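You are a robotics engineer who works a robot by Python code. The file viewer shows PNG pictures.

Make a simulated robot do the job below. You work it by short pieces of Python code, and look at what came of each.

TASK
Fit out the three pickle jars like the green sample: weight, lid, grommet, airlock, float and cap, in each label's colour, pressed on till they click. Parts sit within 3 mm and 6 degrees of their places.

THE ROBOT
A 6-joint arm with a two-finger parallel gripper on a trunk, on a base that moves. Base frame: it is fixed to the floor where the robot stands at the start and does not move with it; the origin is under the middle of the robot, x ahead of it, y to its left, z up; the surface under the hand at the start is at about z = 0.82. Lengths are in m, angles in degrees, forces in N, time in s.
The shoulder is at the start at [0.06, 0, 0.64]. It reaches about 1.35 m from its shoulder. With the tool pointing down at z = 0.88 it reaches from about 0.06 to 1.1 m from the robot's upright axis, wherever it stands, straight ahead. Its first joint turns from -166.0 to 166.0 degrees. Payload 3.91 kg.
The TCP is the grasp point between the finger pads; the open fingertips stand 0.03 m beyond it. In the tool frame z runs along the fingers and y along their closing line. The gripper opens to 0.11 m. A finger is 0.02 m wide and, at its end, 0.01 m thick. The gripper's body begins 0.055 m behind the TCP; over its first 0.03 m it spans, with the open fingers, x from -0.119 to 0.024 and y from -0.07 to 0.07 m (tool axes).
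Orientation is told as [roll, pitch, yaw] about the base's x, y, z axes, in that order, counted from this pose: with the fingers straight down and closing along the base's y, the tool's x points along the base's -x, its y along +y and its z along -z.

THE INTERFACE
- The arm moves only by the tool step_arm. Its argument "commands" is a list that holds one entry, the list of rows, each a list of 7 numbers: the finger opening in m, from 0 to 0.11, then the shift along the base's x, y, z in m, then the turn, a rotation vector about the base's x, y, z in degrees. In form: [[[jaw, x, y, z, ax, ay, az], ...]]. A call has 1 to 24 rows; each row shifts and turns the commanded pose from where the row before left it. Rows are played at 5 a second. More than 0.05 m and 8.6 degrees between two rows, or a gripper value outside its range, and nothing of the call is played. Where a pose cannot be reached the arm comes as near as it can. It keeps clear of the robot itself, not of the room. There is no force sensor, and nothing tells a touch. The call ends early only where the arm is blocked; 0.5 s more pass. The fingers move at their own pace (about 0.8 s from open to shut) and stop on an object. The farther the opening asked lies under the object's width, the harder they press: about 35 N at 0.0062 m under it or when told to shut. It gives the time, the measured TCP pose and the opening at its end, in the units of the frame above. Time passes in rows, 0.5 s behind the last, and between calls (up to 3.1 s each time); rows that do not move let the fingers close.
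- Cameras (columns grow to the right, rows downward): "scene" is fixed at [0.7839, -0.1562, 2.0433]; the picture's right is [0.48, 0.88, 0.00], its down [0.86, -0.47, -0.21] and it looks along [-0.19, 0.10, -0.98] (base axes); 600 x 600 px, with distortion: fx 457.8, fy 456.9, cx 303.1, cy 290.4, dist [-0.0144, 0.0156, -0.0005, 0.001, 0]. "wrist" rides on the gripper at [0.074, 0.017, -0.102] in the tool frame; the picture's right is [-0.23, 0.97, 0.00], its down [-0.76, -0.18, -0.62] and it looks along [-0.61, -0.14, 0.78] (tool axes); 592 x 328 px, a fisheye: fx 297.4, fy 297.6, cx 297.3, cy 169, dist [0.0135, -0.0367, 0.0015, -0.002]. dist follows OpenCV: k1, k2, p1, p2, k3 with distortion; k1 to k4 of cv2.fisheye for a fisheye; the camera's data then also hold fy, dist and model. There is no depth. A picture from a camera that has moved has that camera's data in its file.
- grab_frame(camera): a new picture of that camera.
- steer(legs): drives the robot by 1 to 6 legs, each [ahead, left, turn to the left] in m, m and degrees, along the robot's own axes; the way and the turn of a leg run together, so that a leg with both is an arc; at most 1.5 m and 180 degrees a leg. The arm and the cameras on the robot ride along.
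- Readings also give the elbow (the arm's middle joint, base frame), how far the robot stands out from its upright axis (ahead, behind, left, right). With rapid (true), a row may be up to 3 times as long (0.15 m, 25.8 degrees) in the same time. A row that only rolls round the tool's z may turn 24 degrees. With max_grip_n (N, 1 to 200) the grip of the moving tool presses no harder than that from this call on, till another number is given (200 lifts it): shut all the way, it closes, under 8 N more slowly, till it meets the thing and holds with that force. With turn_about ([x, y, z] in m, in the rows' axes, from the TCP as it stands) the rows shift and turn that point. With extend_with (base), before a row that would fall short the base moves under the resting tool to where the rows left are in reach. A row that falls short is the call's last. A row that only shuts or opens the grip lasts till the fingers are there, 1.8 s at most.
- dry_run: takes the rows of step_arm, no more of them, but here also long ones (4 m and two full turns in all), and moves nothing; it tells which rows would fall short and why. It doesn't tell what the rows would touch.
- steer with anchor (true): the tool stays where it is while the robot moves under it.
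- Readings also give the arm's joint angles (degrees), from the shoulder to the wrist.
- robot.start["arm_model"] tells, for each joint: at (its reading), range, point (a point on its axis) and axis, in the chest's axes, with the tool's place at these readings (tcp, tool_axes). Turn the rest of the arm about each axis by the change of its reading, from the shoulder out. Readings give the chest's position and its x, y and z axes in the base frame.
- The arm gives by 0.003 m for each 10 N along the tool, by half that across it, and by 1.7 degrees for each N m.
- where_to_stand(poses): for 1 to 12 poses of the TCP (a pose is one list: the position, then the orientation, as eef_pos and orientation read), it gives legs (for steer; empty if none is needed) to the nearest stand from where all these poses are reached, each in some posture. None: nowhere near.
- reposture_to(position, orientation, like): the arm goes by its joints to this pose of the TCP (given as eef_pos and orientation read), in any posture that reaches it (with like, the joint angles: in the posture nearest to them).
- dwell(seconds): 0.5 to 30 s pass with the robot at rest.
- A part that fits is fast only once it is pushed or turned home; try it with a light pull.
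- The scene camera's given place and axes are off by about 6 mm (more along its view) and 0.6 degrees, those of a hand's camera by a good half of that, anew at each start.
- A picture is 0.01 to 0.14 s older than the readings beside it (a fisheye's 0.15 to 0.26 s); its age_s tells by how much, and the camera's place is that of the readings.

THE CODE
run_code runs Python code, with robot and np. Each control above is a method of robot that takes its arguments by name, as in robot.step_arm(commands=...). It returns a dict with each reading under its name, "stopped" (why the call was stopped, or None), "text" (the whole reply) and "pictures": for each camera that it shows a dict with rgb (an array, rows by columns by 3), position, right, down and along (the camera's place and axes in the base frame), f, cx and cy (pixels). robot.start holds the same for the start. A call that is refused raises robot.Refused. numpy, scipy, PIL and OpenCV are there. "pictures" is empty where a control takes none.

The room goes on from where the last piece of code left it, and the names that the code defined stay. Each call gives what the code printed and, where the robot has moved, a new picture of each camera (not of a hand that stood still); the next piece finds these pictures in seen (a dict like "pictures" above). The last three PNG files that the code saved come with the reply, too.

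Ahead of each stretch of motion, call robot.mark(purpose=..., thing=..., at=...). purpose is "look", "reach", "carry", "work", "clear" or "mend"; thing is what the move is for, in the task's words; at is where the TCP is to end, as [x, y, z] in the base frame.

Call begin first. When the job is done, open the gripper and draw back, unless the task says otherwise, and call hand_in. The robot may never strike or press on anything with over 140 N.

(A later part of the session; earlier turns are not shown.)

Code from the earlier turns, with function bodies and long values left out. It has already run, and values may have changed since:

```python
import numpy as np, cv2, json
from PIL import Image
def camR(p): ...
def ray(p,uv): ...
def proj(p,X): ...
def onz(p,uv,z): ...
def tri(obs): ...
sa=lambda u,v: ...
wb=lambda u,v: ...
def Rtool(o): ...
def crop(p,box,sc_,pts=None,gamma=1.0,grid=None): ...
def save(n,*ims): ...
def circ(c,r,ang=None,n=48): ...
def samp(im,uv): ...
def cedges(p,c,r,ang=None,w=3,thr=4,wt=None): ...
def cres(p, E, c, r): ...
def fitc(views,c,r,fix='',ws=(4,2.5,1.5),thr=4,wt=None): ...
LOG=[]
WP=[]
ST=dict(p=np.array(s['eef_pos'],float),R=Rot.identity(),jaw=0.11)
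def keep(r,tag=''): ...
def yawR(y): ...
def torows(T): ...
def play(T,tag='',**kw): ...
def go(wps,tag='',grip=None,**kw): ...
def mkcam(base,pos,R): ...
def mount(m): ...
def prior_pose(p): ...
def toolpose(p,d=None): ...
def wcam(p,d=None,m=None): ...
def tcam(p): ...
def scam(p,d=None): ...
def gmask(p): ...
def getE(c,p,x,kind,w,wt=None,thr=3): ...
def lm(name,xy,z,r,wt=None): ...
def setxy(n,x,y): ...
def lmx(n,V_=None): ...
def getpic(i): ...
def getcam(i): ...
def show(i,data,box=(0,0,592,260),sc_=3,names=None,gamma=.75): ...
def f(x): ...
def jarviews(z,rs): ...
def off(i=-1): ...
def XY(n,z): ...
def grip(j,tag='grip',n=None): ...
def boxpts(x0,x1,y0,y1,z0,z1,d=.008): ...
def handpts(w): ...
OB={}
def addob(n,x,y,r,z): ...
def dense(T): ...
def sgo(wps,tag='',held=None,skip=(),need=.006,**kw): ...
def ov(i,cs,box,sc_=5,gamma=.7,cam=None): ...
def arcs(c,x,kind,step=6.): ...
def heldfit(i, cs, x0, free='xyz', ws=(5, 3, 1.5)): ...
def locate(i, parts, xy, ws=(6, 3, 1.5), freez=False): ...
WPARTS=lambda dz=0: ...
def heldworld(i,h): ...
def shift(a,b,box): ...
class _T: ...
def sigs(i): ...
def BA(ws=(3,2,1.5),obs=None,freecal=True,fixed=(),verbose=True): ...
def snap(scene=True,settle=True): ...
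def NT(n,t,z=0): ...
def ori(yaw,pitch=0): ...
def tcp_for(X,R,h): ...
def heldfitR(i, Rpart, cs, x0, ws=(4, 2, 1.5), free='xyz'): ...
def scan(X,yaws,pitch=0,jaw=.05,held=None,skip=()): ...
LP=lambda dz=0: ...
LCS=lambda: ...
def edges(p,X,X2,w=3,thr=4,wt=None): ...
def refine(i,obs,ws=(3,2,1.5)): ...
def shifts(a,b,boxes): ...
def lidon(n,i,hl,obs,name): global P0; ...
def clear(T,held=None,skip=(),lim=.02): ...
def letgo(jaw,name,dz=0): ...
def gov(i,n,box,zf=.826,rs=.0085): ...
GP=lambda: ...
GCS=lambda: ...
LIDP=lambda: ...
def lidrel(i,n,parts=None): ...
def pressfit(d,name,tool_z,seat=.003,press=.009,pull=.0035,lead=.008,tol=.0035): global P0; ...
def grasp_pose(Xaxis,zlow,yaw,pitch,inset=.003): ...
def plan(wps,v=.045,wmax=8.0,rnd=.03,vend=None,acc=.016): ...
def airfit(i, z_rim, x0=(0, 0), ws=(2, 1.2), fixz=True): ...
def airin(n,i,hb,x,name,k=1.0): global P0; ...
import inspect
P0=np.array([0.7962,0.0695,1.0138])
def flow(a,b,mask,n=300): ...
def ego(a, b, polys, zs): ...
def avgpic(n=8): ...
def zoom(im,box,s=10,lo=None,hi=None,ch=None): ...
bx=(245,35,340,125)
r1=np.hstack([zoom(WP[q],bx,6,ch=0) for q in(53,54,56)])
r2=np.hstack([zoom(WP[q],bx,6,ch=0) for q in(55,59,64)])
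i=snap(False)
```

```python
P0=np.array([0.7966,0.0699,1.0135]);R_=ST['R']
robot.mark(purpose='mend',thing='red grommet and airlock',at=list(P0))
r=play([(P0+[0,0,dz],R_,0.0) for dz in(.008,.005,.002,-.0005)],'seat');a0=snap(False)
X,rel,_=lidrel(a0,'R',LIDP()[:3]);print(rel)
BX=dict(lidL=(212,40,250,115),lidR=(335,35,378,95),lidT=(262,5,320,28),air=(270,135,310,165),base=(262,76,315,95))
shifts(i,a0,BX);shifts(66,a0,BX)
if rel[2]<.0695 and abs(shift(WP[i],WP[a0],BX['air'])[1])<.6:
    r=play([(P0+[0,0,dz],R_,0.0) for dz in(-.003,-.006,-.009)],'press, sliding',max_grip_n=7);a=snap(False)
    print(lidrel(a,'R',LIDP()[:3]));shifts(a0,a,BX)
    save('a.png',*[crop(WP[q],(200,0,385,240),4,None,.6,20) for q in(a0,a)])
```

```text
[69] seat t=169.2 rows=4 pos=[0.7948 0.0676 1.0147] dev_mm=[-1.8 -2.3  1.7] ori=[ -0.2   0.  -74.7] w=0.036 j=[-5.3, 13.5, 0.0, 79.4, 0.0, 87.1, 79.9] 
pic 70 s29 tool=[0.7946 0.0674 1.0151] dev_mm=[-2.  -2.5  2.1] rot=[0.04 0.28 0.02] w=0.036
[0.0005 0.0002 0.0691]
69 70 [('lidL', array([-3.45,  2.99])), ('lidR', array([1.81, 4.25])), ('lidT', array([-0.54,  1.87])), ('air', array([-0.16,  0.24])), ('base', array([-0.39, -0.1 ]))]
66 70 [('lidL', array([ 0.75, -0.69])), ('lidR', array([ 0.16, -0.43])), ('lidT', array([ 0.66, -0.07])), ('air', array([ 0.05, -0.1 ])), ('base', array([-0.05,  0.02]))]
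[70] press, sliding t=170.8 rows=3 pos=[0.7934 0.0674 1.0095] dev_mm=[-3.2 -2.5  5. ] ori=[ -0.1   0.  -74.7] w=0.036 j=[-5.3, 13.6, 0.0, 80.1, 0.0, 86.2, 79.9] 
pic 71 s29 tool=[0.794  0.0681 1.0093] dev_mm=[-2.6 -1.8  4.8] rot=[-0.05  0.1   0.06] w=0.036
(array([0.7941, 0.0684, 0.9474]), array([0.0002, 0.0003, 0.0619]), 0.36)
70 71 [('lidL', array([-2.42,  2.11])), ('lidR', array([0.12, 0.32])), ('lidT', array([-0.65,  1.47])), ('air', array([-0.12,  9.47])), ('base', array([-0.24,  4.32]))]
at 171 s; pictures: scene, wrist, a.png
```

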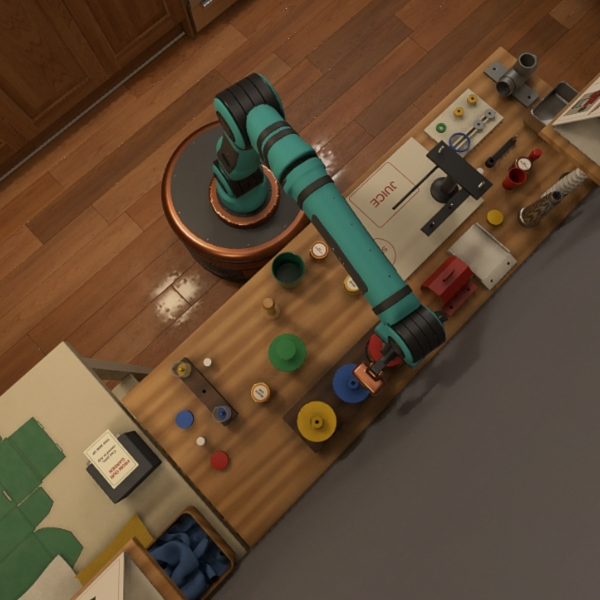

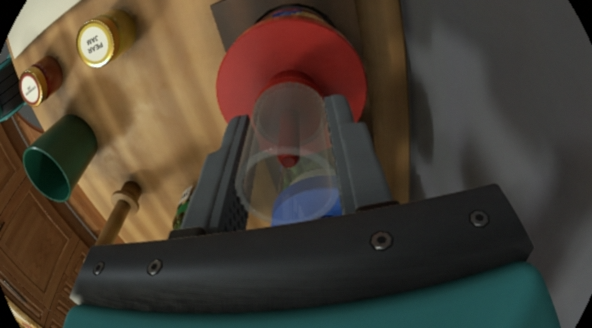

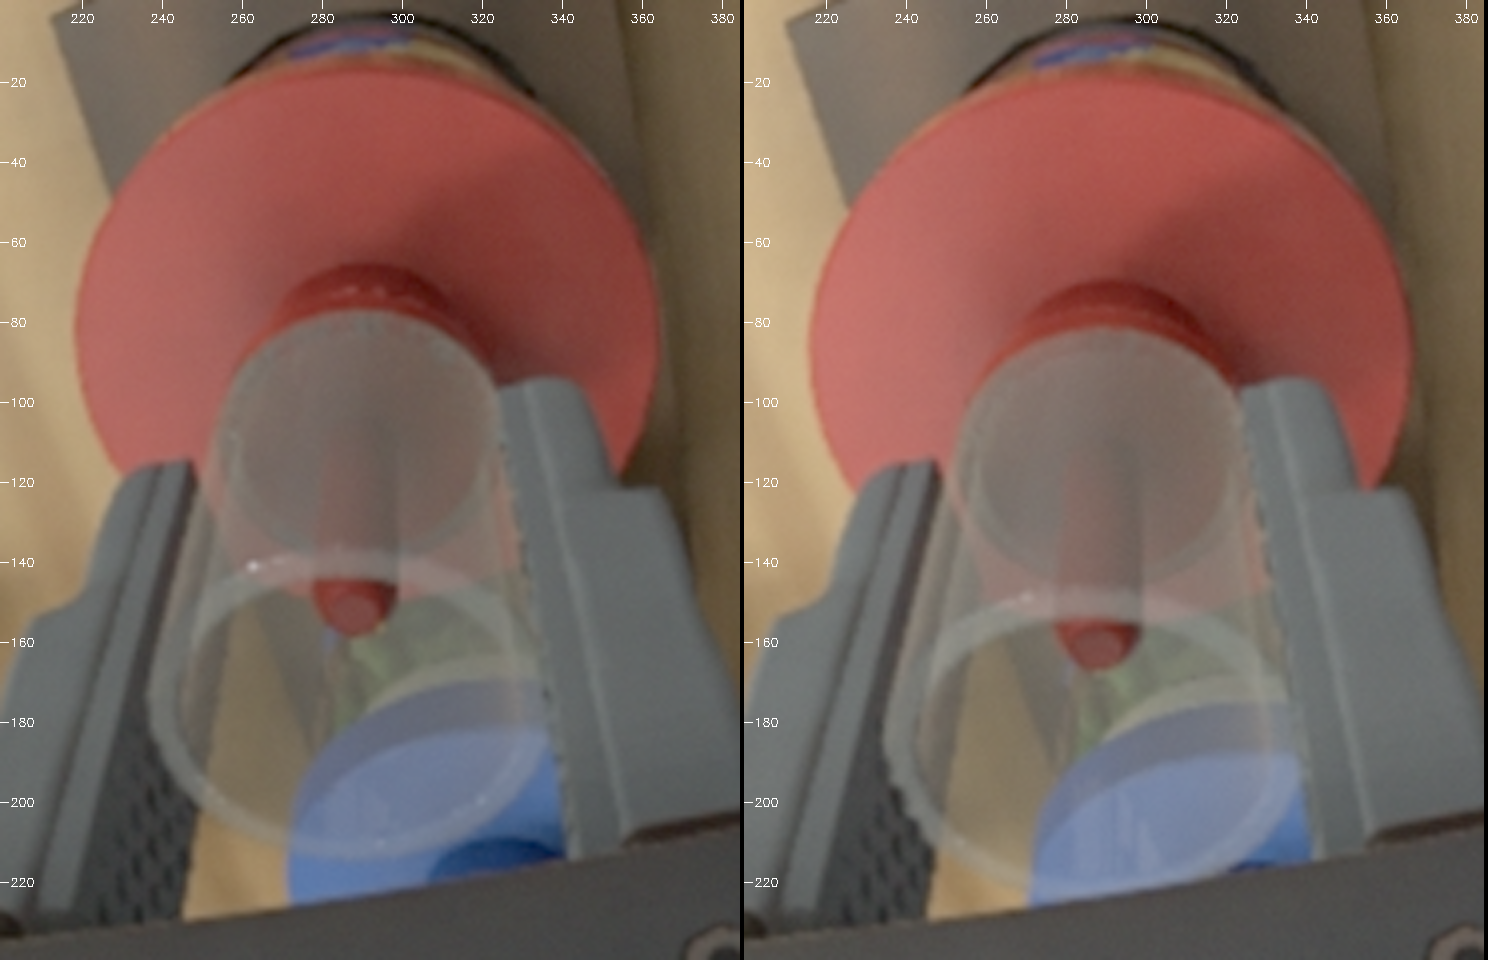

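```python
robot.mark(purpose='mend',thing='red grommet and airlock',at=list(P0))
r=play([(P0+[0,0,dz],R_,0.0) for dz in(-.006,-.003,0.0)],'light pull',max_grip_n=2);b=snap(False)
print(lidrel(b,'R',LIDP()[:3]));shifts(a,b,BX);shifts(a0,b,BX)
save('a.png',*[crop(WP[q],(200,0,385,240),3,None,.6,20) for q in(a0,a,b)])
```

```text
[71] light pull t=172.3 rows=3 pos=[0.7936 0.0686 1.0122] dev_mm=[-3.  -1.3 -1.3] ori=[ -0.2  -0.1 -74.7] w=0.036 j=[-5.4, 13.5, 0.0, 79.6, -0.1, 86.8, 79.9] 
pic 72 s29 tool=[0.7935 0.068  1.0132] dev_mm=[-3.1 -1.9 -0.3] rot=[-0.    0.1   0.09] w=0.036
(array([0.7937, 0.0683, 0.9469]), array([0.0001, 0.0004, 0.0663]), 0.25)
71 72 [('lidL', array([ 1.74, -1.93])), ('lidR', array([-0.67, -0.79])), ('lidT', array([ 0.18, -0.53])), ('air', array([ 0.03, -0.04])), ('base', array([0.53, 0.18]))]
70 72 [('lidL', array([-0.58,  0.8 ])), ('lidR', array([-0.34,  0.01])), ('lidT', array([-0.43,  0.86])), ('air', array([-0.17,  9.42])), ('base', array([-0.05,  4.32]))]
at 173 s; pictures: scene, wrist, a.png
```

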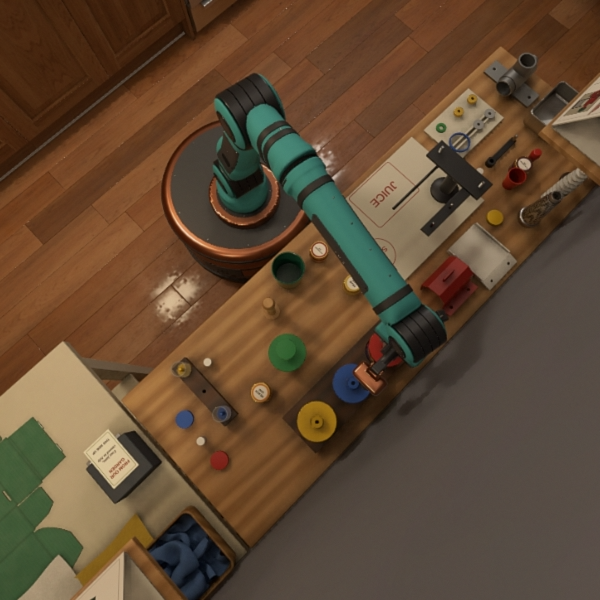

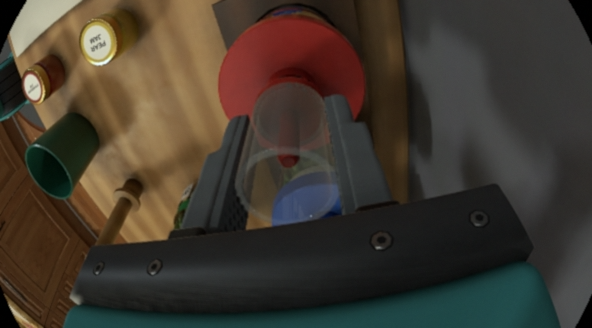

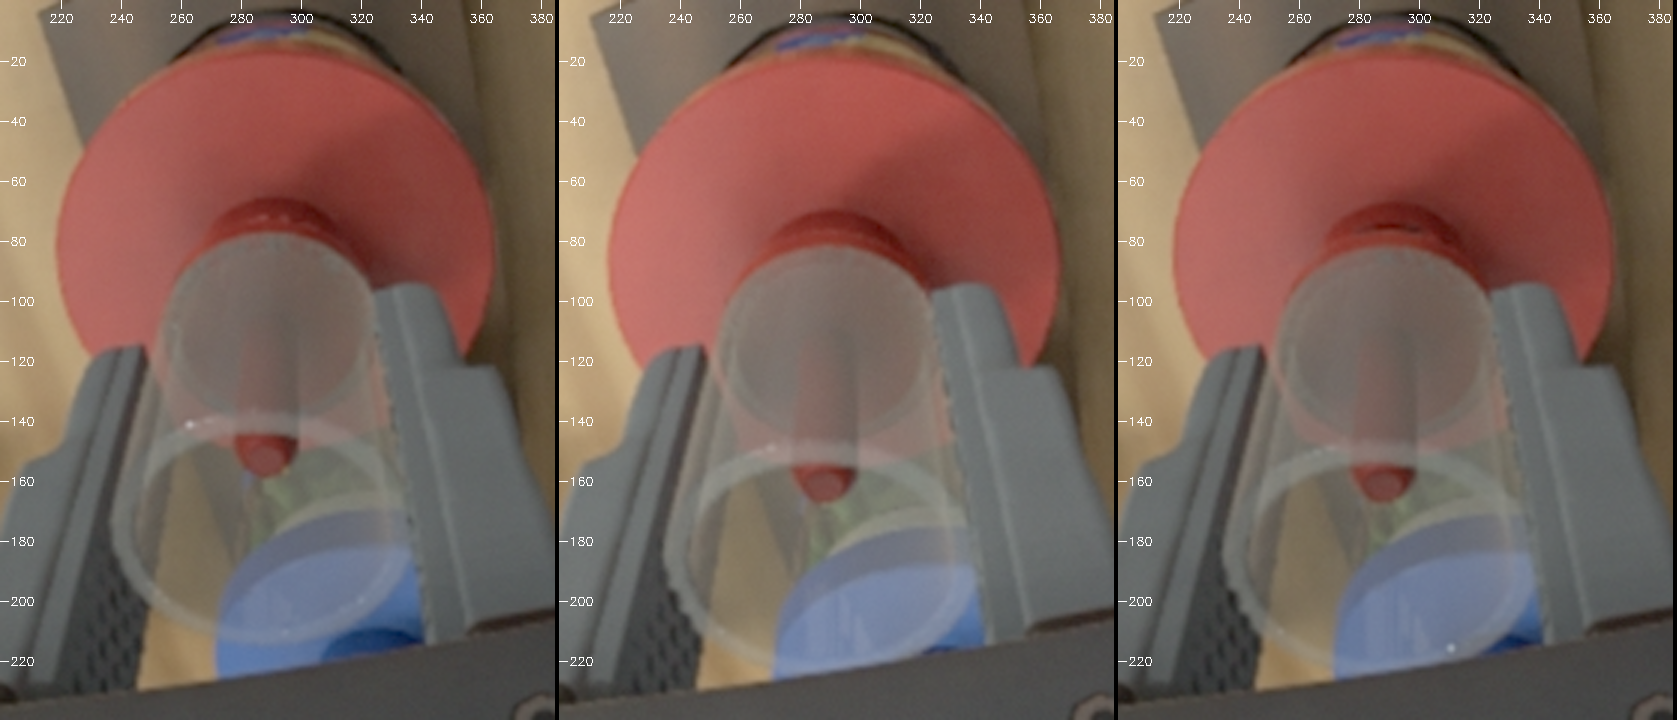

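```python
P0=np.array([0.7966,0.0698,1.0082])
robot.mark(purpose='mend',thing='red grommet and airlock',at=list(P0))
play([(P0+[0,0,dz],R_,0.0) for dz in(.012,.022,.028,.028,.022,.014,.009)],'clear, over collar',max_grip_n=12);i=snap(False)
X,rel,_=lidrel(i,'R',LIDP()[:3]);print(rel,airfit(i,-0.019,x0=(0,0),ws=(2,1.5,1.2),fixz=False)[:2])
```

```text
[72] clear, over collar t=174.7 rows=7 pos=[0.7942 0.0674 1.0165] dev_mm=[-2.4 -2.4 -0.7] ori=[ -0.2   0.  -74.7] w=0.0361 j=[-5.3, 13.6, 0.0, 79.0, 0.0, 87.3, 79.8] 
pic 73 s29 tool=[0.7942 0.0678 1.0171] dev_mm=[-2.4 -2.  -0.1] rot=[-0.05  0.17  0.03] w=0.0361
[ 0.0009 -0.0003  0.0714] (array([ 0.0003, -0.0003, -0.0196]), array([0.0004, 0.0001, 0.0436]))
at 175 s; pictures: scene, wrist
```

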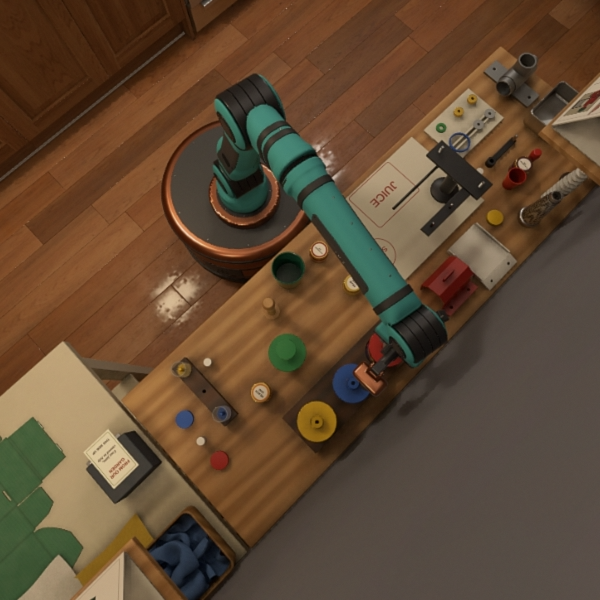

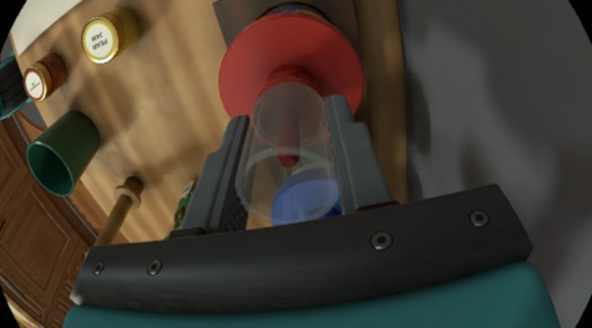

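```python
P0=np.array([0.7961,0.0702,1.0078])
robot.mark(purpose='mend',thing='red grommet and airlock',at=list(P0))
r=play([(P0+[0,0,dz],R_,0.0) for dz in(.0085,.005,.002,-.0005)],'seat');a0=snap(False)
X,rel,_=lidrel(a0,'R',LIDP()[:3]);print(rel);shifts(71,a0,BX)
if rel[2]<.0645:
    r=play([(P0+[0,0,dz],R_,0.0) for dz in(-.004,-.007,-.009,-.011)],'press, sliding');a=snap(False)
    print(lidrel(a,'R',LIDP()[:3]));shifts(a0,a,BX)
    zn=.5*(toolpose(WP[a])[0][2]+WP[a]['e']['pos'][2])-.0004;Pn=np.r_[P0[:2],zn];print('neutral',zn)
    play([(Pn+[0,0,dz],R_,0.0) for dz in(-.003,-.0012)],'ease');b0=snap(False)
    play([(Pn+[0,0,dz],R_,0.0) for dz in(-.0012,-.0012,.001,.003,.0045)],'light pull',max_grip_n=1.5);b=snap(False)
    print(lidrel(b0,'R',LIDP()[:3]),lidrel(b,'R',LIDP()[:3]));shifts(a,b0,BX);shifts(b0,b,BX)
    save('a.png',*[crop(WP[q],(200,0,385,240),3,None,.6,20) for q in(a,b0,b)])
```

```text
[73] seat t=176.2 rows=4 pos=[0.7928 0.0674 1.0084] dev_mm=[-3.3 -2.8  1.1] ori=[ -0.2   0.  -74.7] w=0.0361 j=[-5.3, 13.5, 0.0, 80.1, -0.1, 86.3, 79.9] 
pic 74 s29 tool=[0.7933 0.0677 1.009 ] dev_mm=[-2.8 -2.5  1.7] rot=[-0.01  0.1  -0.  ] w=0.0361
[0.0001 0.0003 0.0623]
71 74 [('lidL', array([ 0.22, -0.02])), ('lidR', array([ 0.11, -0.2 ])), ('lidT', array([0.04, 0.07])), ('air', array([-0.04,  0.05])), ('base', array([-0.01,  0.08]))]
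[74] press, sliding t=177.7 rows=4 pos=[0.7928 0.0675 1.0085] dev_mm=[-3.3 -2.7 11.7] ori=[  0.2   0.  -74.7] w=0.0361 j=[-5.4, 13.5, 0.0, 80.3, -0.1, 85.8, 79.9] 
pic 75 s29 tool=[0.7931 0.0683 1.0084] dev_mm=[-3.  -1.9 11.6] rot=[ 0.07 -0.2  -0.01] w=0.0361
(array([0.7939, 0.0686, 0.9473]), array([0.0001, 0.0006, 0.061 ]), 0.32)
74 75 [('lidL', array([-0.12,  0.28])), ('lidR', array([-0.34, -0.3 ])), ('lidT', array([-0.38,  0.2 ])), ('air', array([0.08, 0.14])), ('base', array([-0.04,  0.08]))]
neutral 1.0080255334197274
[75] ease t=179.1 rows=2 pos=[0.7939 0.068  1.0072] dev_mm=[-2.2 -2.2  0.4] ori=[ -0.1   0.  -74.5] w=0.0361 j=[-5.3, 13.5, 0.0, 80.3, -0.1, 86.2, 79.9] 
pic 76 s29 tool=[0.7938 0.0688 1.0078] dev_mm=[-2.3 -1.4  0.9] rot=[-0.02  0.13  0.14] w=0.0361
[76] light pull t=180.9 rows=5 pos=[0.7938 0.0676 1.0126] dev_mm=[-2.3 -2.6  0.1] ori=[ -0.1   0.  -74.5] w=0.0361 j=[-5.3, 13.5, 0.0, 79.6, -0.1, 86.8, 79.9] 
pic 77 s29 tool=[0.7941 0.0679 1.013 ] dev_mm=[-2.  -2.3  0.5] rot=[0.03 0.14 0.13] w=0.0361
(array([0.7943, 0.0689, 0.948 ]), array([-0.    ,  0.0006,  0.0597]), 0.3) (array([0.7942, 0.0685, 0.9476]), array([0.0005, 0.0003, 0.0654]), 0.35)
75 76 [('lidL', array([0.02, 0.04])), ('lidR', array([0.81, 0.57])), ('lidT', array([0.63, 0.42])), ('air', array([-0.17,  5.58])), ('base', array([0.29, 2.71]))]
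76 77 [('lidL', array([ 1.08, -3.16])), ('lidR', array([-1.38, -1.85])), ('lidT', array([-0.12, -1.44])), ('air', array([-0.02,  0.08])), ('base', array([ 0.28, -0.01]))]
at 181 s; pictures: scene, wrist, a.png
```

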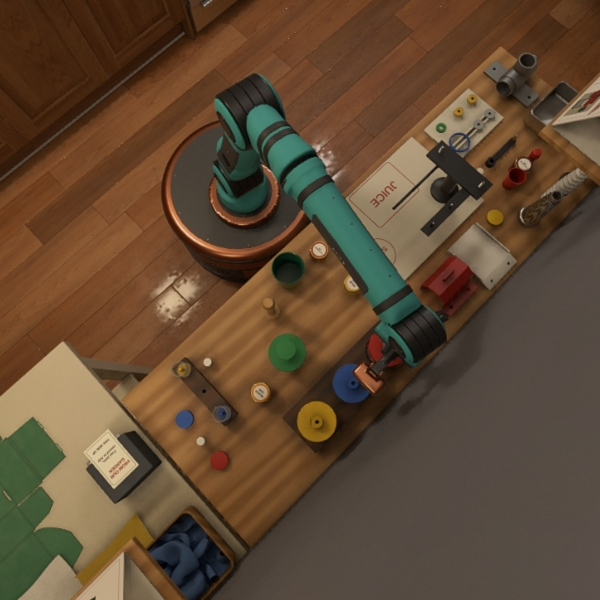

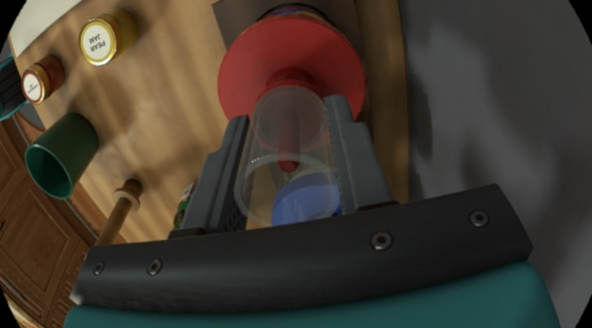

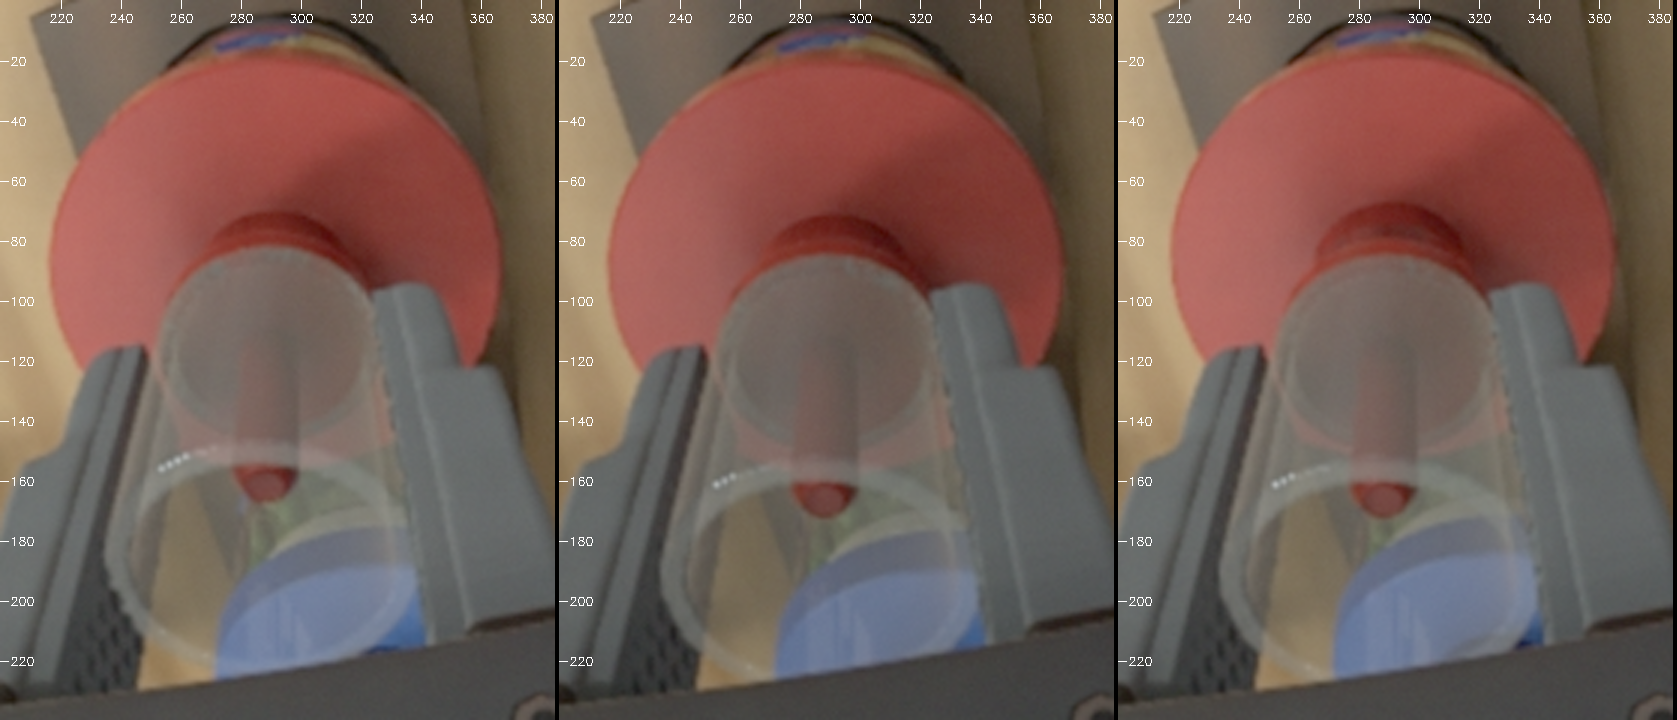

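```python
for e in LOG:
    if e['t']<132 and e['tag']!='rest':print(e['t'],e['tag'],e['cp'].round(4),np.round((e['pos']-e['cp'])*1e3,1),e['w'])
```

```text
0.0 start [ 0.6804 -0.1571  1.0971] [0. 0. 0.] 0.1101
2.9 w1 in [ 0.8  -0.28  1.03] [-2.1 -0.2  0.4] 0.0504
4.3 w1 hover [ 0.835 -0.298  0.905] [-1.9 -1.3  0.8] 0.0357
5.5 w1 down [ 0.8342 -0.2934  0.8583] [-0.7 -0.9  3.1] 0.0341
6.0 grip [ 0.8342 -0.2934  0.8583] [-2.2  0.2  2.9] 0.0146
8.2 w1 over jar [ 0.8603 -0.1604  1.0013] [-5.4 -4.9  1.3] 0.0145
9.4 off wall [ 0.8265 -0.1696  1.0013] [-0.8  0.1  1.5] 0.0145
12.8 w1 over jar [ 0.8599 -0.1614  0.9963] [-1.1  0.   0.8] 0.0145
14.0 w1 set [ 0.861  -0.1626  0.9436] [-1.6 -1.2  4.8] 0.0145
14.6 open [ 0.861  -0.1626  0.9456] [-1.6 -1.4  2.6] 0.0238
18.0 w2 hover [ 0.615  -0.5065  0.8985] [-0.9 -0.8 -0.3] 0.0336
18.9 w2 down [ 0.6161 -0.5052  0.8599] [-1.9 -1.8  1.3] 0.0336
19.5 grip [ 0.6161 -0.5052  0.8599] [-2.  -2.   1.4] 0.0152
23.5 w2 over jar [ 0.8288 -0.0463  0.9985] [-0.9 -0.2  0.7] 0.0152
24.5 w2 set [ 0.8287 -0.0455  0.9453] [-0.8  0.2  2. ] 0.0152
25.1 open [ 0.8287 -0.0455  0.9453] [-1.1  0.3  1.9] 0.0236
28.5 w3 hover [0.7911 0.2143 0.9001] [-3.8 -1.5 -0.8] 0.0339
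30.1 w3 down [0.7917 0.2134 0.863 ] [-2.  -3.1  1.2] 0.0339
30.6 grip [0.7917 0.2134 0.863 ] [-1.8 -3.1  0.9] 0.0142
33.2 w3 over jar [0.7953 0.0785 0.9993] [-0.6 -1.4  0.6] 0.0142
34.9 w3 set [0.7938 0.0778 0.947 ] [-2.6 -2.2  3.2] 0.0142
35.4 open [0.7938 0.0778 0.947 ] [-2.1 -0.7  2.4] 0.0238
39.6 lB hover [ 0.639  -0.0127  0.8988] [-2.5 -1.3  0. ] 0.0495
41.1 lB down [ 0.6393 -0.0122  0.8656] [-2.6 -0.7  1.3] 0.0495
42.2 grip [ 0.6393 -0.0122  0.8656] [-2.4 -0.9  1.1] 0.0307
45.7 lB over jar [ 0.8284 -0.0466  0.9935] [-1.7 -1.2  0.6] 0.0307
47.6 lB seat [ 0.8284 -0.0462  0.9716] [-1.6 -1.3  6.9] 0.0307
48.7 lB press [ 0.8284 -0.0462  0.9646] [-2.5 -0.9 13.2] 0.0307
50.3 lB pull [ 0.8284 -0.0462  0.9814] [-2.1 -1.  -1.8] 0.0307
51.7 set, open [ 0.8284 -0.0462  0.9756] [-2.  -1.6  0.7] 0.0495
55.2 lY hover [ 0.573  -0.2526  0.8988] [-1.7 -2.   0.2] 0.0495
56.9 lY down [ 0.5738 -0.2521  0.8666] [-2.2 -1.4 -0.3] 0.0495
57.8 grip [ 0.5738 -0.2521  0.8666] [-2.1 -1.4  1.3] 0.0307
61.4 lY over jar [ 0.8603 -0.162   0.994 ] [-2.4 -2.7  1. ] 0.0306
63.0 seat [ 0.8616 -0.1614  0.9743] [-2.4 -1.   5.6] 0.0306
63.6 press [ 0.8616 -0.1614  0.9673] [-2.2 -1.3 10.9] 0.0306
65.0 pull [ 0.8616 -0.1614  0.9828] [-1.7 -1.1 -2.8] 0.0306
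66.3 set, open [ 0.8616 -0.1614  0.9778] [-2.8 -1.4  0.5] 0.0504
69.2 lR hover [ 0.9482 -0.3844  0.899 ] [-3.  -1.1 -0.6] 0.0504
70.6 lR down [ 0.9492 -0.3833  0.8661] [-1.6 -1.   1. ] 0.0504
71.8 grip [ 0.9492 -0.3833  0.8661] [-1.3 -0.9  0.7] 0.0304
77.0 lR over jar [0.7969 0.0698 0.994 ] [-2.  -1.9  0.3] 0.0304
78.6 seat [0.7968 0.0689 0.9738] [-1.1 -1.4  4. ] 0.0304
79.2 press [0.7968 0.0689 0.9668] [-2.4 -1.2 12.3] 0.0304
80.7 pull [0.7968 0.0689 0.9823] [-3.4 -2.7 -2.2] 0.0304
82.0 set, open [0.7968 0.0689 0.9773] [-2.5 -1.5  0.6] 0.0463
84.5 gR hover [0.6807 0.0998 0.889 ] [-1.9 -0.7  0.2] 0.0356
86.2 gR down [0.6806 0.0989 0.8568] [-0.8 -1.3  1.1] 0.0356
87.2 grip [0.6806 0.0989 0.8568] [-1.9 -0.8 -0. ] 0.0224
90.2 gR over lid [0.7952 0.0684 1.004 ] [-2.9 -0.3  1.3] 0.0225
91.8 seat [0.7954 0.068  0.9853] [-2.7 -1.9  3.6] 0.0225
92.5 press [0.7954 0.068  0.9793] [-2.9 -1.8  9.4] 0.0225
93.8 pull [0.7954 0.068  0.9918] [-2.3 -0.6 -3.5] 0.0224
95.2 set, open [0.7954 0.068  0.9883] [-2.2 -0.8 -0.2] 0.0363
97.2 gY hover [0.7205 0.171  0.889 ] [-2.9 -1.4  0.1] 0.0373
98.8 gY down [0.7205 0.1708 0.857 ] [-1.  -0.7  0.7] 0.0373
99.4 grip [0.7205 0.1708 0.857 ] [-2.  -0.7 -1.8] 0.0236
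104.0 gY over lid [ 0.8606 -0.1622  1.004 ] [-2.1 -1.6  0.8] 0.0236
105.7 seat [ 0.8621 -0.1618  0.9848] [-2.1 -1.4  4.1] 0.0236
106.4 press [ 0.8621 -0.1618  0.9788] [-2.2 -1.3 10.1] 0.0236
107.8 pull [ 0.8621 -0.1618  0.9908] [-2.6 -0.2  0.9] 0.0236
109.3 reopen [ 0.8618 -0.1621  0.9896] [-2.3 -2.7  0.2] 0.031
109.9 grip [ 0.8618 -0.1621  0.9896] [-2.4 -0.8  0.8] 0.0237
112.5 clear, press [ 0.8618 -0.1621  0.9801] [-3.2 -0.7  7.9] 0.0237
113.9 pull [ 0.8618 -0.1621  0.9926] [-1.4 -2.1 -2.3] 0.0237
115.2 set, open [ 0.8618 -0.1621  0.988 ] [-1.6 -2.   0.4] 0.0358
118.1 gB hover [ 0.9579 -0.2883  0.886 ] [-1.6 -0.   0. ] 0.0358
119.6 gB down [ 0.9602 -0.2884  0.8573] [-1.9 -2.7  0.8] 0.0358
120.2 grip [ 0.9602 -0.2884  0.8573] [-1.7 -0.7  0.7] 0.0225
124.1 gB over lid [ 0.8236 -0.0583  1.0057] [-2.1 -0.7  1.1] 0.022
125.7 seat [ 0.8243 -0.0579  0.9866] [-2.1 -2.1  2.2] 0.022
126.2 press [ 0.8247 -0.0566  0.9816] [-2.7 -3.5  7.1] 0.022
127.7 pull [ 0.8238 -0.0594  0.9924] [-2.3 -0.4 -1.6] 0.022
129.2 set, open [ 0.824  -0.0586  0.9888] [-2.7 -1.   0.2] 0.0361
at 181 s; pictures: none, as the robot has not moved
```

```python
P0=np.array([0.7962,0.0699,1.0046])
robot.mark(purpose='mend',thing='red grommet and airlock',at=list(P0))
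play([(P0+[0,0,dz],R_,0.0) for dz in(.016,.025,.030,.030,.023,.015,.009)],'clear, over collar',max_grip_n=8);i=snap(False)
X,rel,_=lidrel(i,'R',LIDP()[:3]);print(rel,airfit(i,-0.023,x0=(0,0),ws=(2,1.5,1.2),fixz=False)[:2])
```

```text
[77] clear, over collar t=183.1 rows=7 pos=[0.7929 0.0681 1.0147] dev_mm=[-3.3 -1.8  1.1] ori=[ -0.2   0.  -74.5] w=0.0359 j=[-5.3, 13.5, 0.0, 79.5, -0.1, 87.1, 79.9] 
pic 78 s29 tool=[0.7936 0.0681 1.0152] dev_mm=[-2.6 -1.8  1.6] rot=[-0.04  0.24  0.13] w=0.0359
[0.0001 0.0005 0.0677] (array([-0.0001, -0.0003, -0.0224]), array([0.0001, 0.0001, 0.0408]))
at 184 s; pictures: scene, wrist
```

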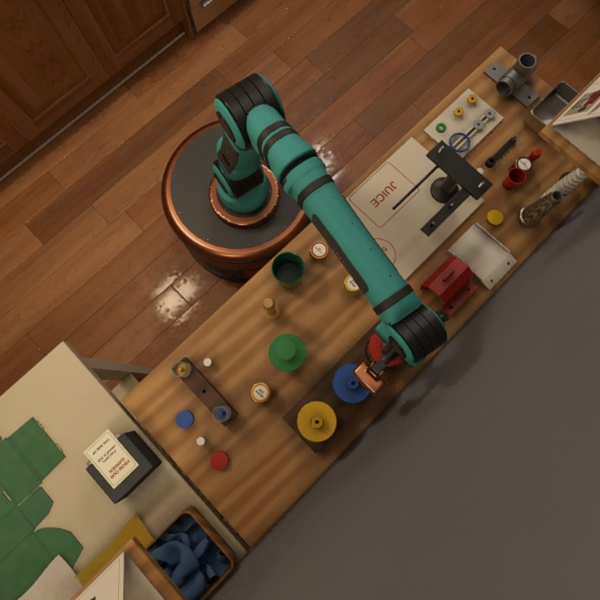

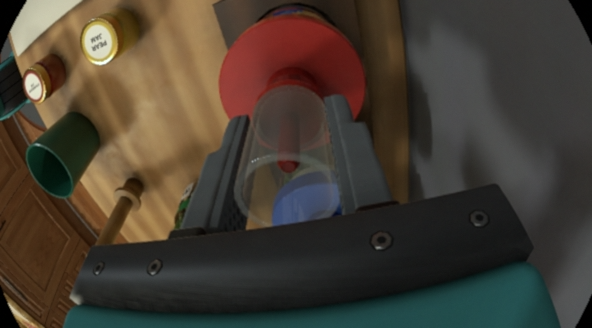

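```python
P0=np.array([0.7964,0.0699,1.0057])
robot.mark(purpose='mend',thing='red grommet and airlock',at=list(P0))
r=play([(P0+[0,0,dz],R_,0.0) for dz in(.005,.002,-.001)],'seat')
if r['eef_pos'][2]>1.0095:
    print('not down');snap(False)
else:
    r=play([(P0+[0,0,dz],R_,0.0) for dz in(-.004,-.006,-.008)],'press');a=snap(False)
    print(lidrel(a,'R',LIDP()[:3]),airfit(a,-0.023,x0=(0,0),ws=(2,1.5,1.2),fixz=False)[:2]);shifts(i,a,BX)
```

```text
[78] seat t=184.5 rows=3 pos=[0.7934 0.0672 1.006 ] dev_mm=[-3.  -2.7  1.3] ori=[ -0.1   0.  -74.5] w=0.0359 j=[-5.3, 13.5, 0.0, 80.3, -0.1, 86.1, 79.9] 
[78] press t=185.3 rows=3 pos=[0.7933 0.0676 1.0024] dev_mm=[-3.1 -2.3  4.7] ori=[  0.1   0.  -74.7] w=0.036 j=[-5.2, 13.4, 0.0, 80.8, 0.0, 85.4, 79.8] 
pic 79 s29 tool=[0.793  0.0675 1.0028] dev_mm=[-3.4 -2.4  5.1] rot=[ 0.08 -0.17  0.08] w=0.036
(array([0.7935, 0.0686, 0.9469]), array([0.0009, 0.0006, 0.0559]), 0.32) (array([ 0.0029,  0.0003, -0.0267]), array([0.0008, 0.0003, 0.0365]))
78 79 [('lidL', array([-4.72,  3.25])), ('lidR', array([1.11, 0.8 ])), ('lidT', array([-1.61,  1.02])), ('air', array([-0.24,  4.05])), ('base', array([-0.36,  1.49]))]
at 186 s; pictures: scene, wrist
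```

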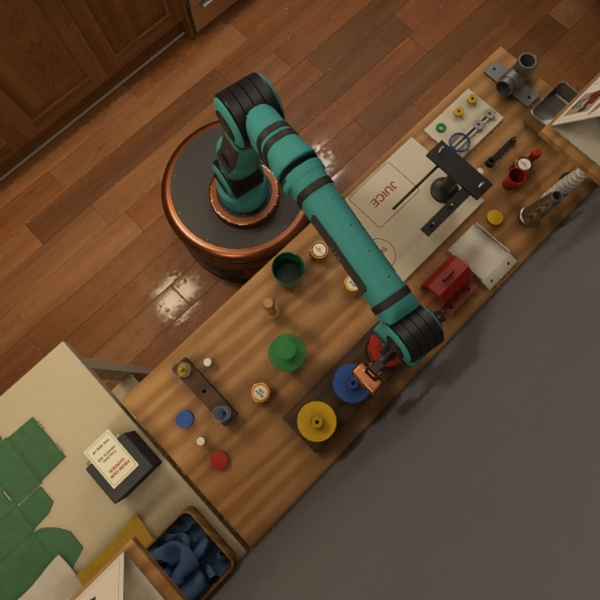

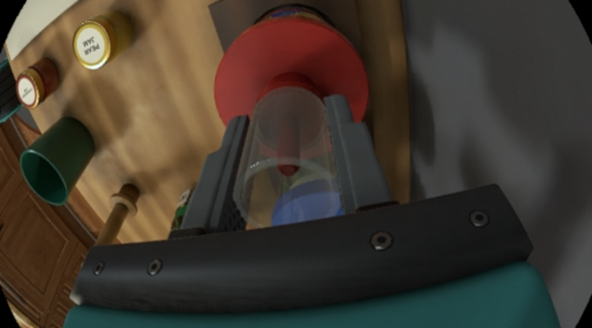

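```python
robot.mark(purpose='mend',thing='red grommet and airlock',at=list(P0))
r=play([(np.r_[P0[:2],z],R_,0.0) for z in(.9977,.9965,.9955,.9946)],'press',max_grip_n=14);a=snap(False)
print(lidrel(a,'R',LIDP()[:3]));shifts(79,a,BX)
r=play([(np.r_[P0[:2],.9985],R_,0.0),(np.r_[P0[:2],.9985],R_,0.043)],'ease, open')
Pt=np.array([0.7962,0.0697,1.025])
go([(Pt,None,.043)],'up along',v=.015,acc=.008);b0=snap(False)
print(lidrel(b0,'R',LIDP()[:3]),airfit(b0,-0.003,x0=(0,0),ws=(2,1.5,1.2),fixz=False)[:2])
save('a.png',*[crop(WP[q],(200,0,385,240),4,None,.6,20) for q in(a,b0)])
```

```text
[79] press t=186.6 rows=4 pos=[0.7933 0.0676 1.0023] dev_mm=[-3.1 -2.3  7.7] ori=[  0.2  -0.1 -74.7] w=0.0359 j=[-5.3, 13.5, 0.0, 80.8, 0.0, 85.4, 79.9] 
pic 80 s29 tool=[0.7932 0.0675 1.0027] dev_mm=[-3.2 -2.4  8.1] rot=[ 0.06 -0.09  0.08] w=0.0359
(array([0.7934, 0.0686, 0.946 ]), array([0.0009, 0.0005, 0.0567]), 0.36)
79 80 [('lidL', array([-0.08, -0.11])), ('lidR', array([-0.1 , -0.12])), ('lidT', array([-0.04,  0.05])), ('air', array([-0.04, -0.29])), ('base', array([ 0.03, -0.13]))]
[80] ease, open t=188.5 rows=2 pos=[0.7931 0.0683 0.9987] dev_mm=[-3.3 -1.6  0.2] ori=[ -0.1   0.  -74.6] w=0.0476 j=[-5.3, 13.5, 0.0, 81.2, -0.1, 85.2, 79.9] 
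[80] up along t=189.6 rows=3 pos=[0.7926 0.0665 1.0239] dev_mm=[-3.6 -3.2 -1.1] ori=[ -0.1  -0.1 -74.6] w=0.0429 j=[-5.3, 13.4, 0.0, 78.6, -0.1, 87.8, 79.9] 
pic 81 s29 tool=[0.7931 0.0673 1.0247] dev_mm=[-3.1 -2.4 -0.3] rot=[0.   0.05 0.11] w=0.0429
(array([0.7939, 0.0682, 0.9464]), array([0.0006, 0.0011, 0.0782]), 0.25) (array([-0.    ,  0.0004, -0.0039]), array([0.0003, 0.001 , 0.0592]))
at 190 s; pictures: scene, wrist, a.png
```

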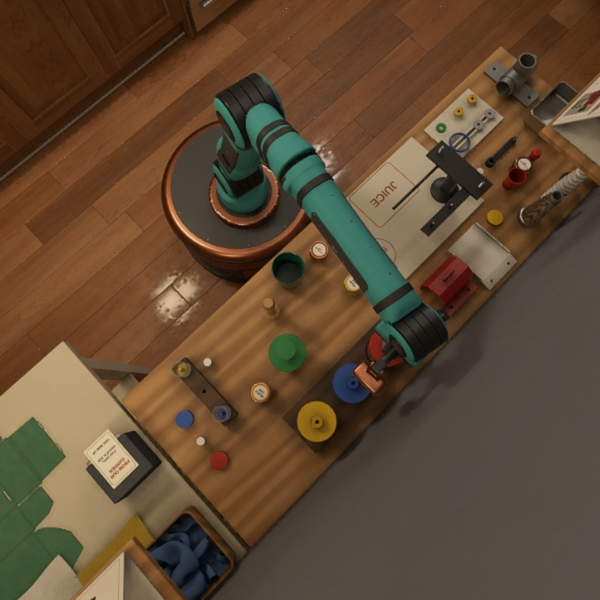

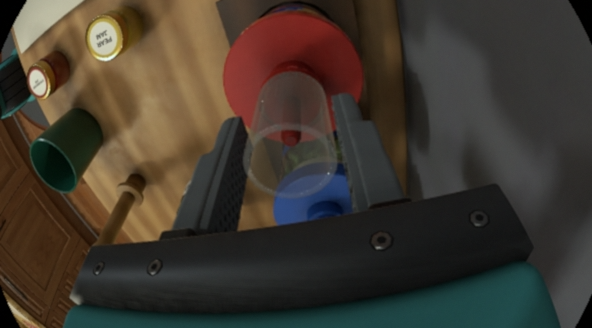

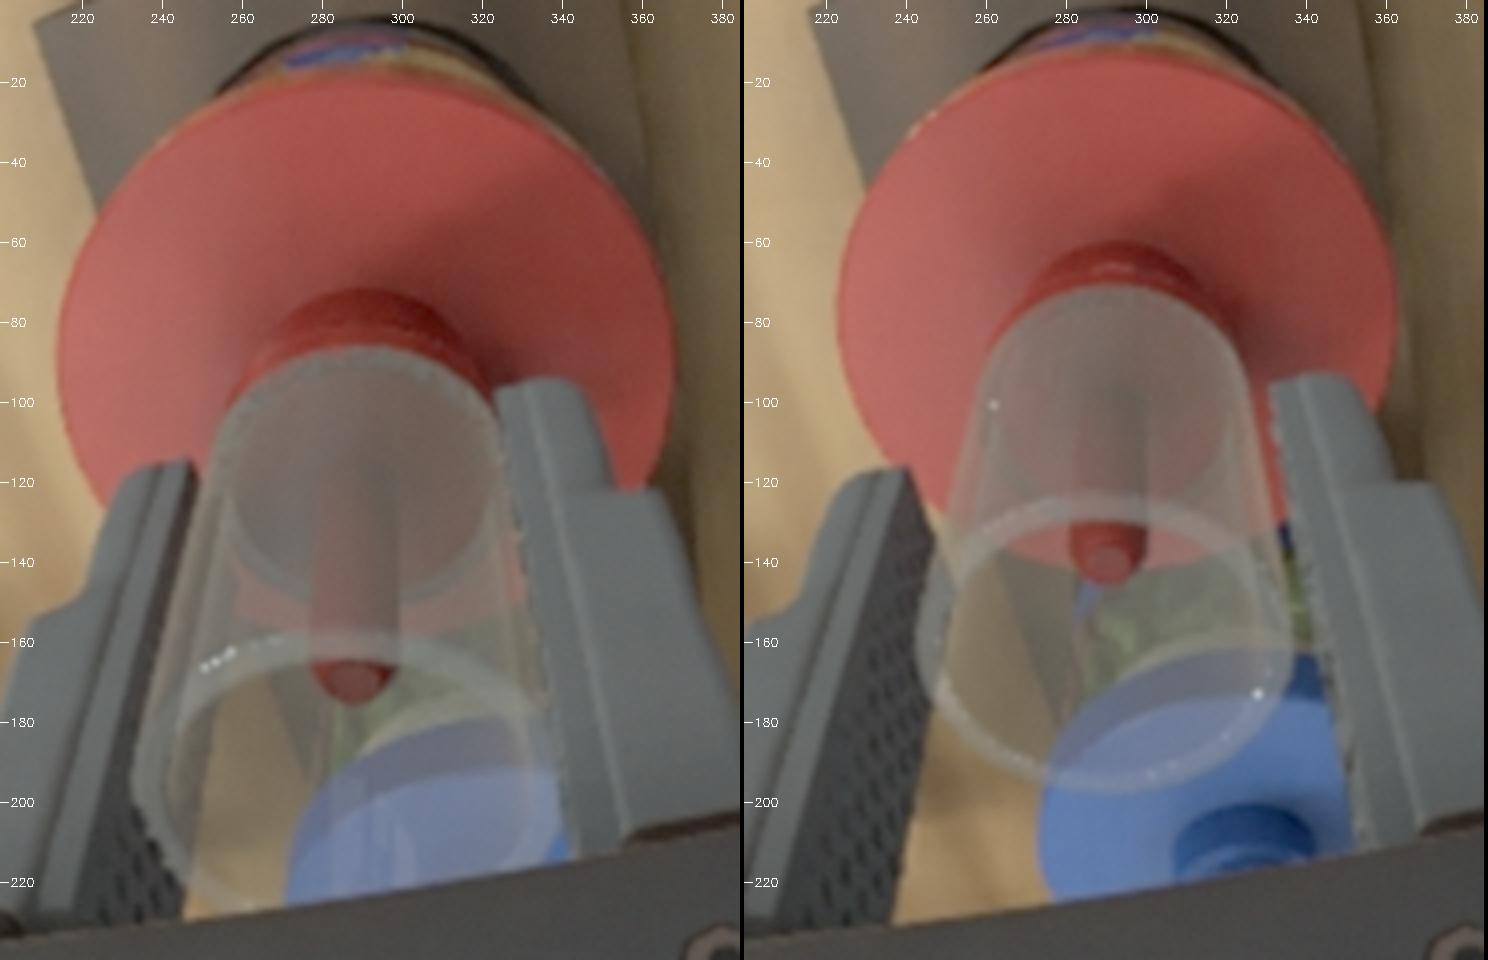

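```python
Pt=np.array([0.7969,0.0699,1.025])
robot.mark(purpose='mend',thing='red grommet and airlock',at=list(Pt+[0,0,.005]))
r=play([(Pt,R_,0.043),(Pt,R_,0.0)],'weak grip',max_grip_n=1);b1=snap(False)
BX2=dict(lidL=(216,40,250,110),lidR=(340,35,378,90),lidT=(262,5,320,28),air=(272,118,312,150),base=(264,66,318,90))
shifts(b0,b1,BX2)
r=play([(Pt+[0,0,dz],R_,0.0) for dz in(.002,.004,.005)],'light pull');b=snap(False)
print(lidrel(b1,'R',LIDP()[:3]),lidrel(b,'R',LIDP()[:3]));shifts(b1,b,BX2)
save('a.png',*[crop(WP[q],(200,0,385,240),4,None,.6,20) for q in(b1,b)])
```

```text
[81] weak grip t=191.0 rows=2 pos=[0.794  0.0687 1.0249] dev_mm=[-2.9 -1.2 -0.1] ori=[ -0.2   0.  -74.6] w=0.0357 j=[-5.3, 13.6, 0.0, 78.3, -0.1, 88.1, 79.9] 
pic 82 s29 tool=[0.7938 0.0687 1.025 ] dev_mm=[-3.1 -1.2  0. ] rot=[-0.01  0.14  0.09] w=0.0357
81 82 [('lidL', array([-1.05,  0.16])), ('lidR', array([-1.49,  0.39])), ('lidT', array([-0.81,  0.76])), ('air', array([-1.33,  0.81])), ('base', array([-1.29,  0.94]))]
[82] light pull t=192.5 rows=3 pos=[0.7944 0.0669 1.031 ] dev_mm=[-2.5 -3.   1. ] ori=[ -0.2   0.  -74.6] w=0.0361 j=[-5.3, 13.6, 0.0, 77.7, -0.1, 88.7, 79.9] 
pic 83 s29 tool=[0.7943 0.0677 1.0312] dev_mm=[-2.6 -2.2  1.2] rot=[-0.06  0.23  0.09] w=0.0361
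(array([0.7935, 0.0688, 0.9462]), array([ 0.0002, -0.    ,  0.0789]), 0.35) (array([0.7937, 0.0678, 0.9469]), array([ 0.0003, -0.0002,  0.0843]), 0.26)
82 83 [('lidL', array([ 1.54, -2.06])), ('lidR', array([-1.24, -2.13])), ('lidT', array([ 0.01, -0.77])), ('air', array([ 0.04, -0.03])), ('base', array([ 0.02, -0.5 ]))]
at 193 s; pictures: scene, wrist, a.png
```

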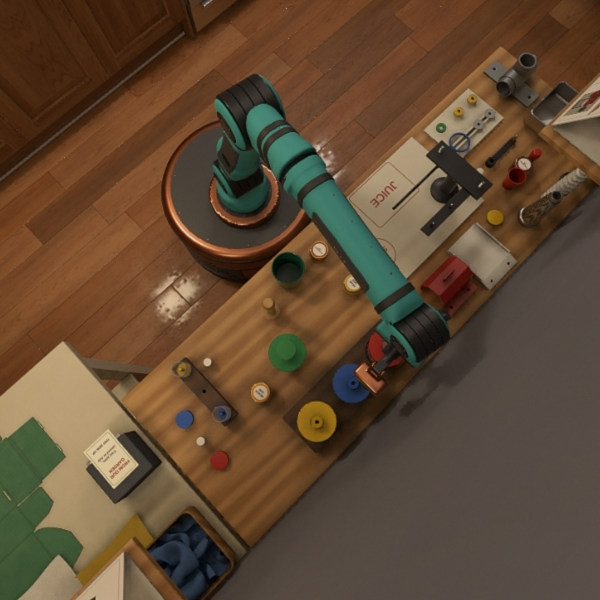

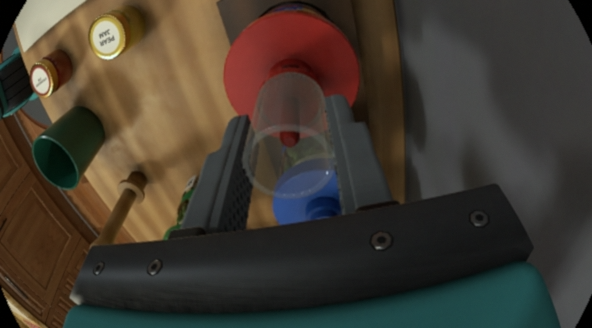

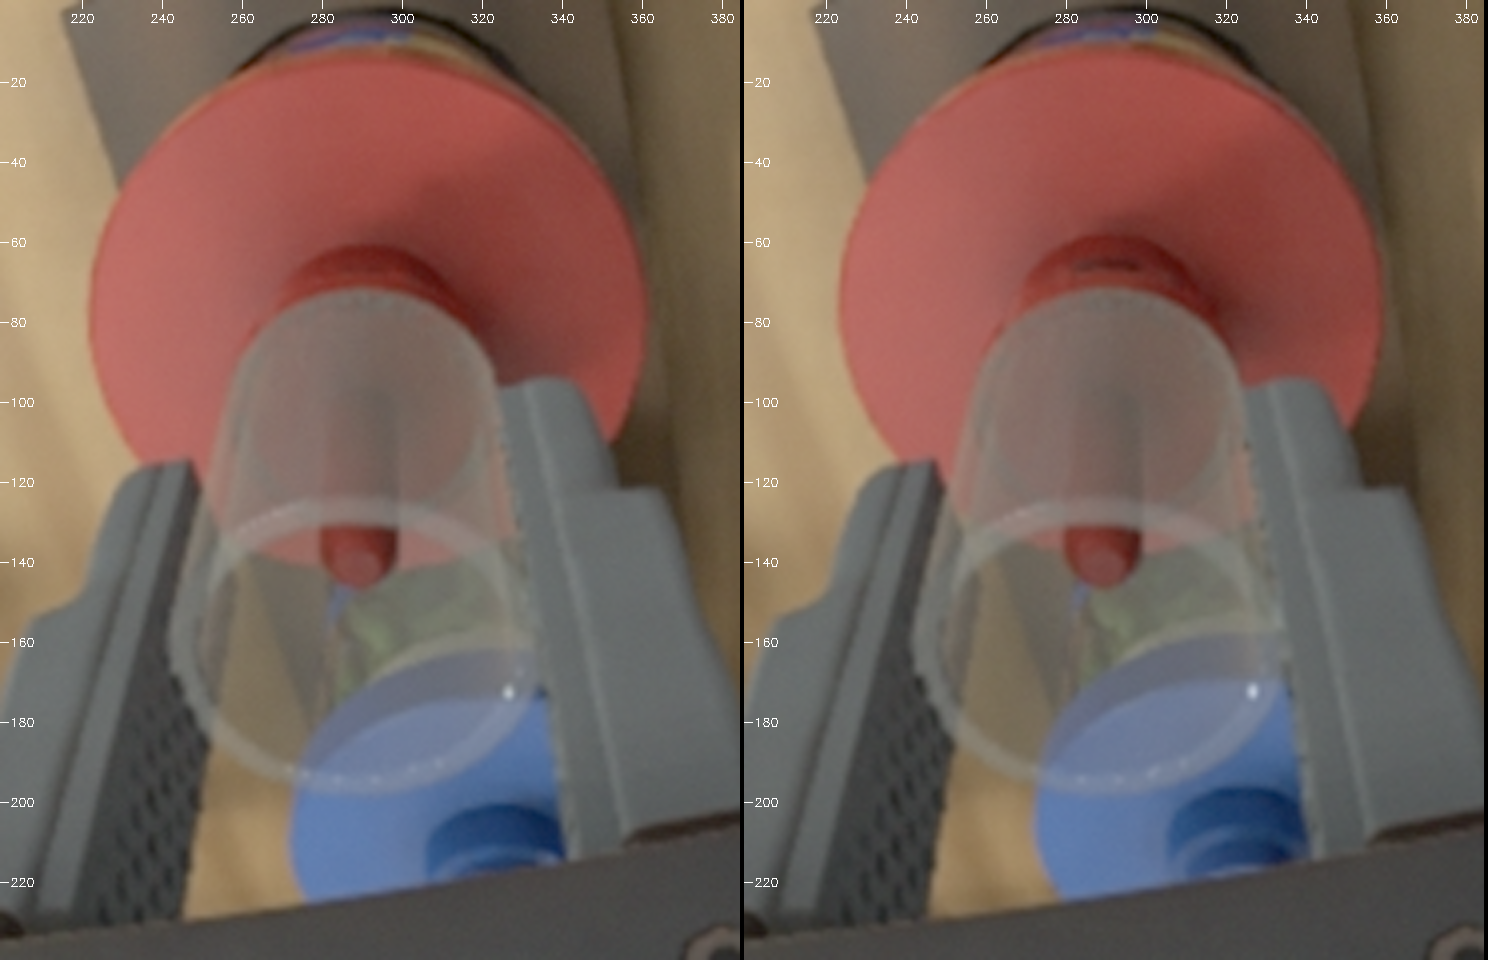

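```python
robot.mark(purpose='mend',thing='red grommet and airlock',at=list(Pt+[0,0,.05]))
T=plan([(Pt+[0,0,.05],None,0.0)],v=.02,acc=.008);play(T,'lift clear',max_grip_n=200);i=snap(True)
print(lidrel(i,'R',LIDP()[:3]),airfit(i,-0.0039,x0=(0,0),ws=(1.5,1.2),fixz=False)[:2])
save('a.png',crop(WP[i],(200,0,385,220),5,None,.7,20),zoom(WP[i],(270,35,315,80),16))
print(OB.keys() if hasattr(OB,'keys') else OB)
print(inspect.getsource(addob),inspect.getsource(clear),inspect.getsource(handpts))
```

```text
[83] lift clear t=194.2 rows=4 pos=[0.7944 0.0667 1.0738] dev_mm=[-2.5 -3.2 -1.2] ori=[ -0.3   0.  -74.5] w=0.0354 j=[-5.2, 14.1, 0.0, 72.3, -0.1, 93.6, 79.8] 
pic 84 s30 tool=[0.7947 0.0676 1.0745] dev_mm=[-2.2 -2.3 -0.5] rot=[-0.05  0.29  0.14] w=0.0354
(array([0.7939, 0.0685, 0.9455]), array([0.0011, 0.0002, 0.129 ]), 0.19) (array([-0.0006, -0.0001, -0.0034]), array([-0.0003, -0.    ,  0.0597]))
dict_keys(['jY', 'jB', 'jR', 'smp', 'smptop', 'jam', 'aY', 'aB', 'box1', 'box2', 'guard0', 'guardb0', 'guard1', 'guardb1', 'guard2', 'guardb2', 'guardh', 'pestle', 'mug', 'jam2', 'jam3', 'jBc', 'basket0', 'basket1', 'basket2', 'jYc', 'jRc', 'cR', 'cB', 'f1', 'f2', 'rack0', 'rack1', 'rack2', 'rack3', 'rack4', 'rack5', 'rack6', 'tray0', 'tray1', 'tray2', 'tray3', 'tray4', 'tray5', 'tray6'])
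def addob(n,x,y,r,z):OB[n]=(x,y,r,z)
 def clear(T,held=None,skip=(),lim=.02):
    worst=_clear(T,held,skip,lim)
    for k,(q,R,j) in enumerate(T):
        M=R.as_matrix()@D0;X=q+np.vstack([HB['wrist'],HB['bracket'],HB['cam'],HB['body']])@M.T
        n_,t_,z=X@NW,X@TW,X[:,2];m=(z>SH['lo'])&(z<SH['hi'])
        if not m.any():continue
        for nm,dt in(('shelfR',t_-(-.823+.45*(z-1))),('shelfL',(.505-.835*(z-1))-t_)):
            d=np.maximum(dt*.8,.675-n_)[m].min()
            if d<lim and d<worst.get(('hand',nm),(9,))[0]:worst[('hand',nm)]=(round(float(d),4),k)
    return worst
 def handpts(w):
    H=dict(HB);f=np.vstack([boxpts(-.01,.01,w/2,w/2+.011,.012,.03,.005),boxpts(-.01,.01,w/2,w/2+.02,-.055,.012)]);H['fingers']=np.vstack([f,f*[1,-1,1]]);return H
at 195 s; pictures: scene, wrist, a.png
```

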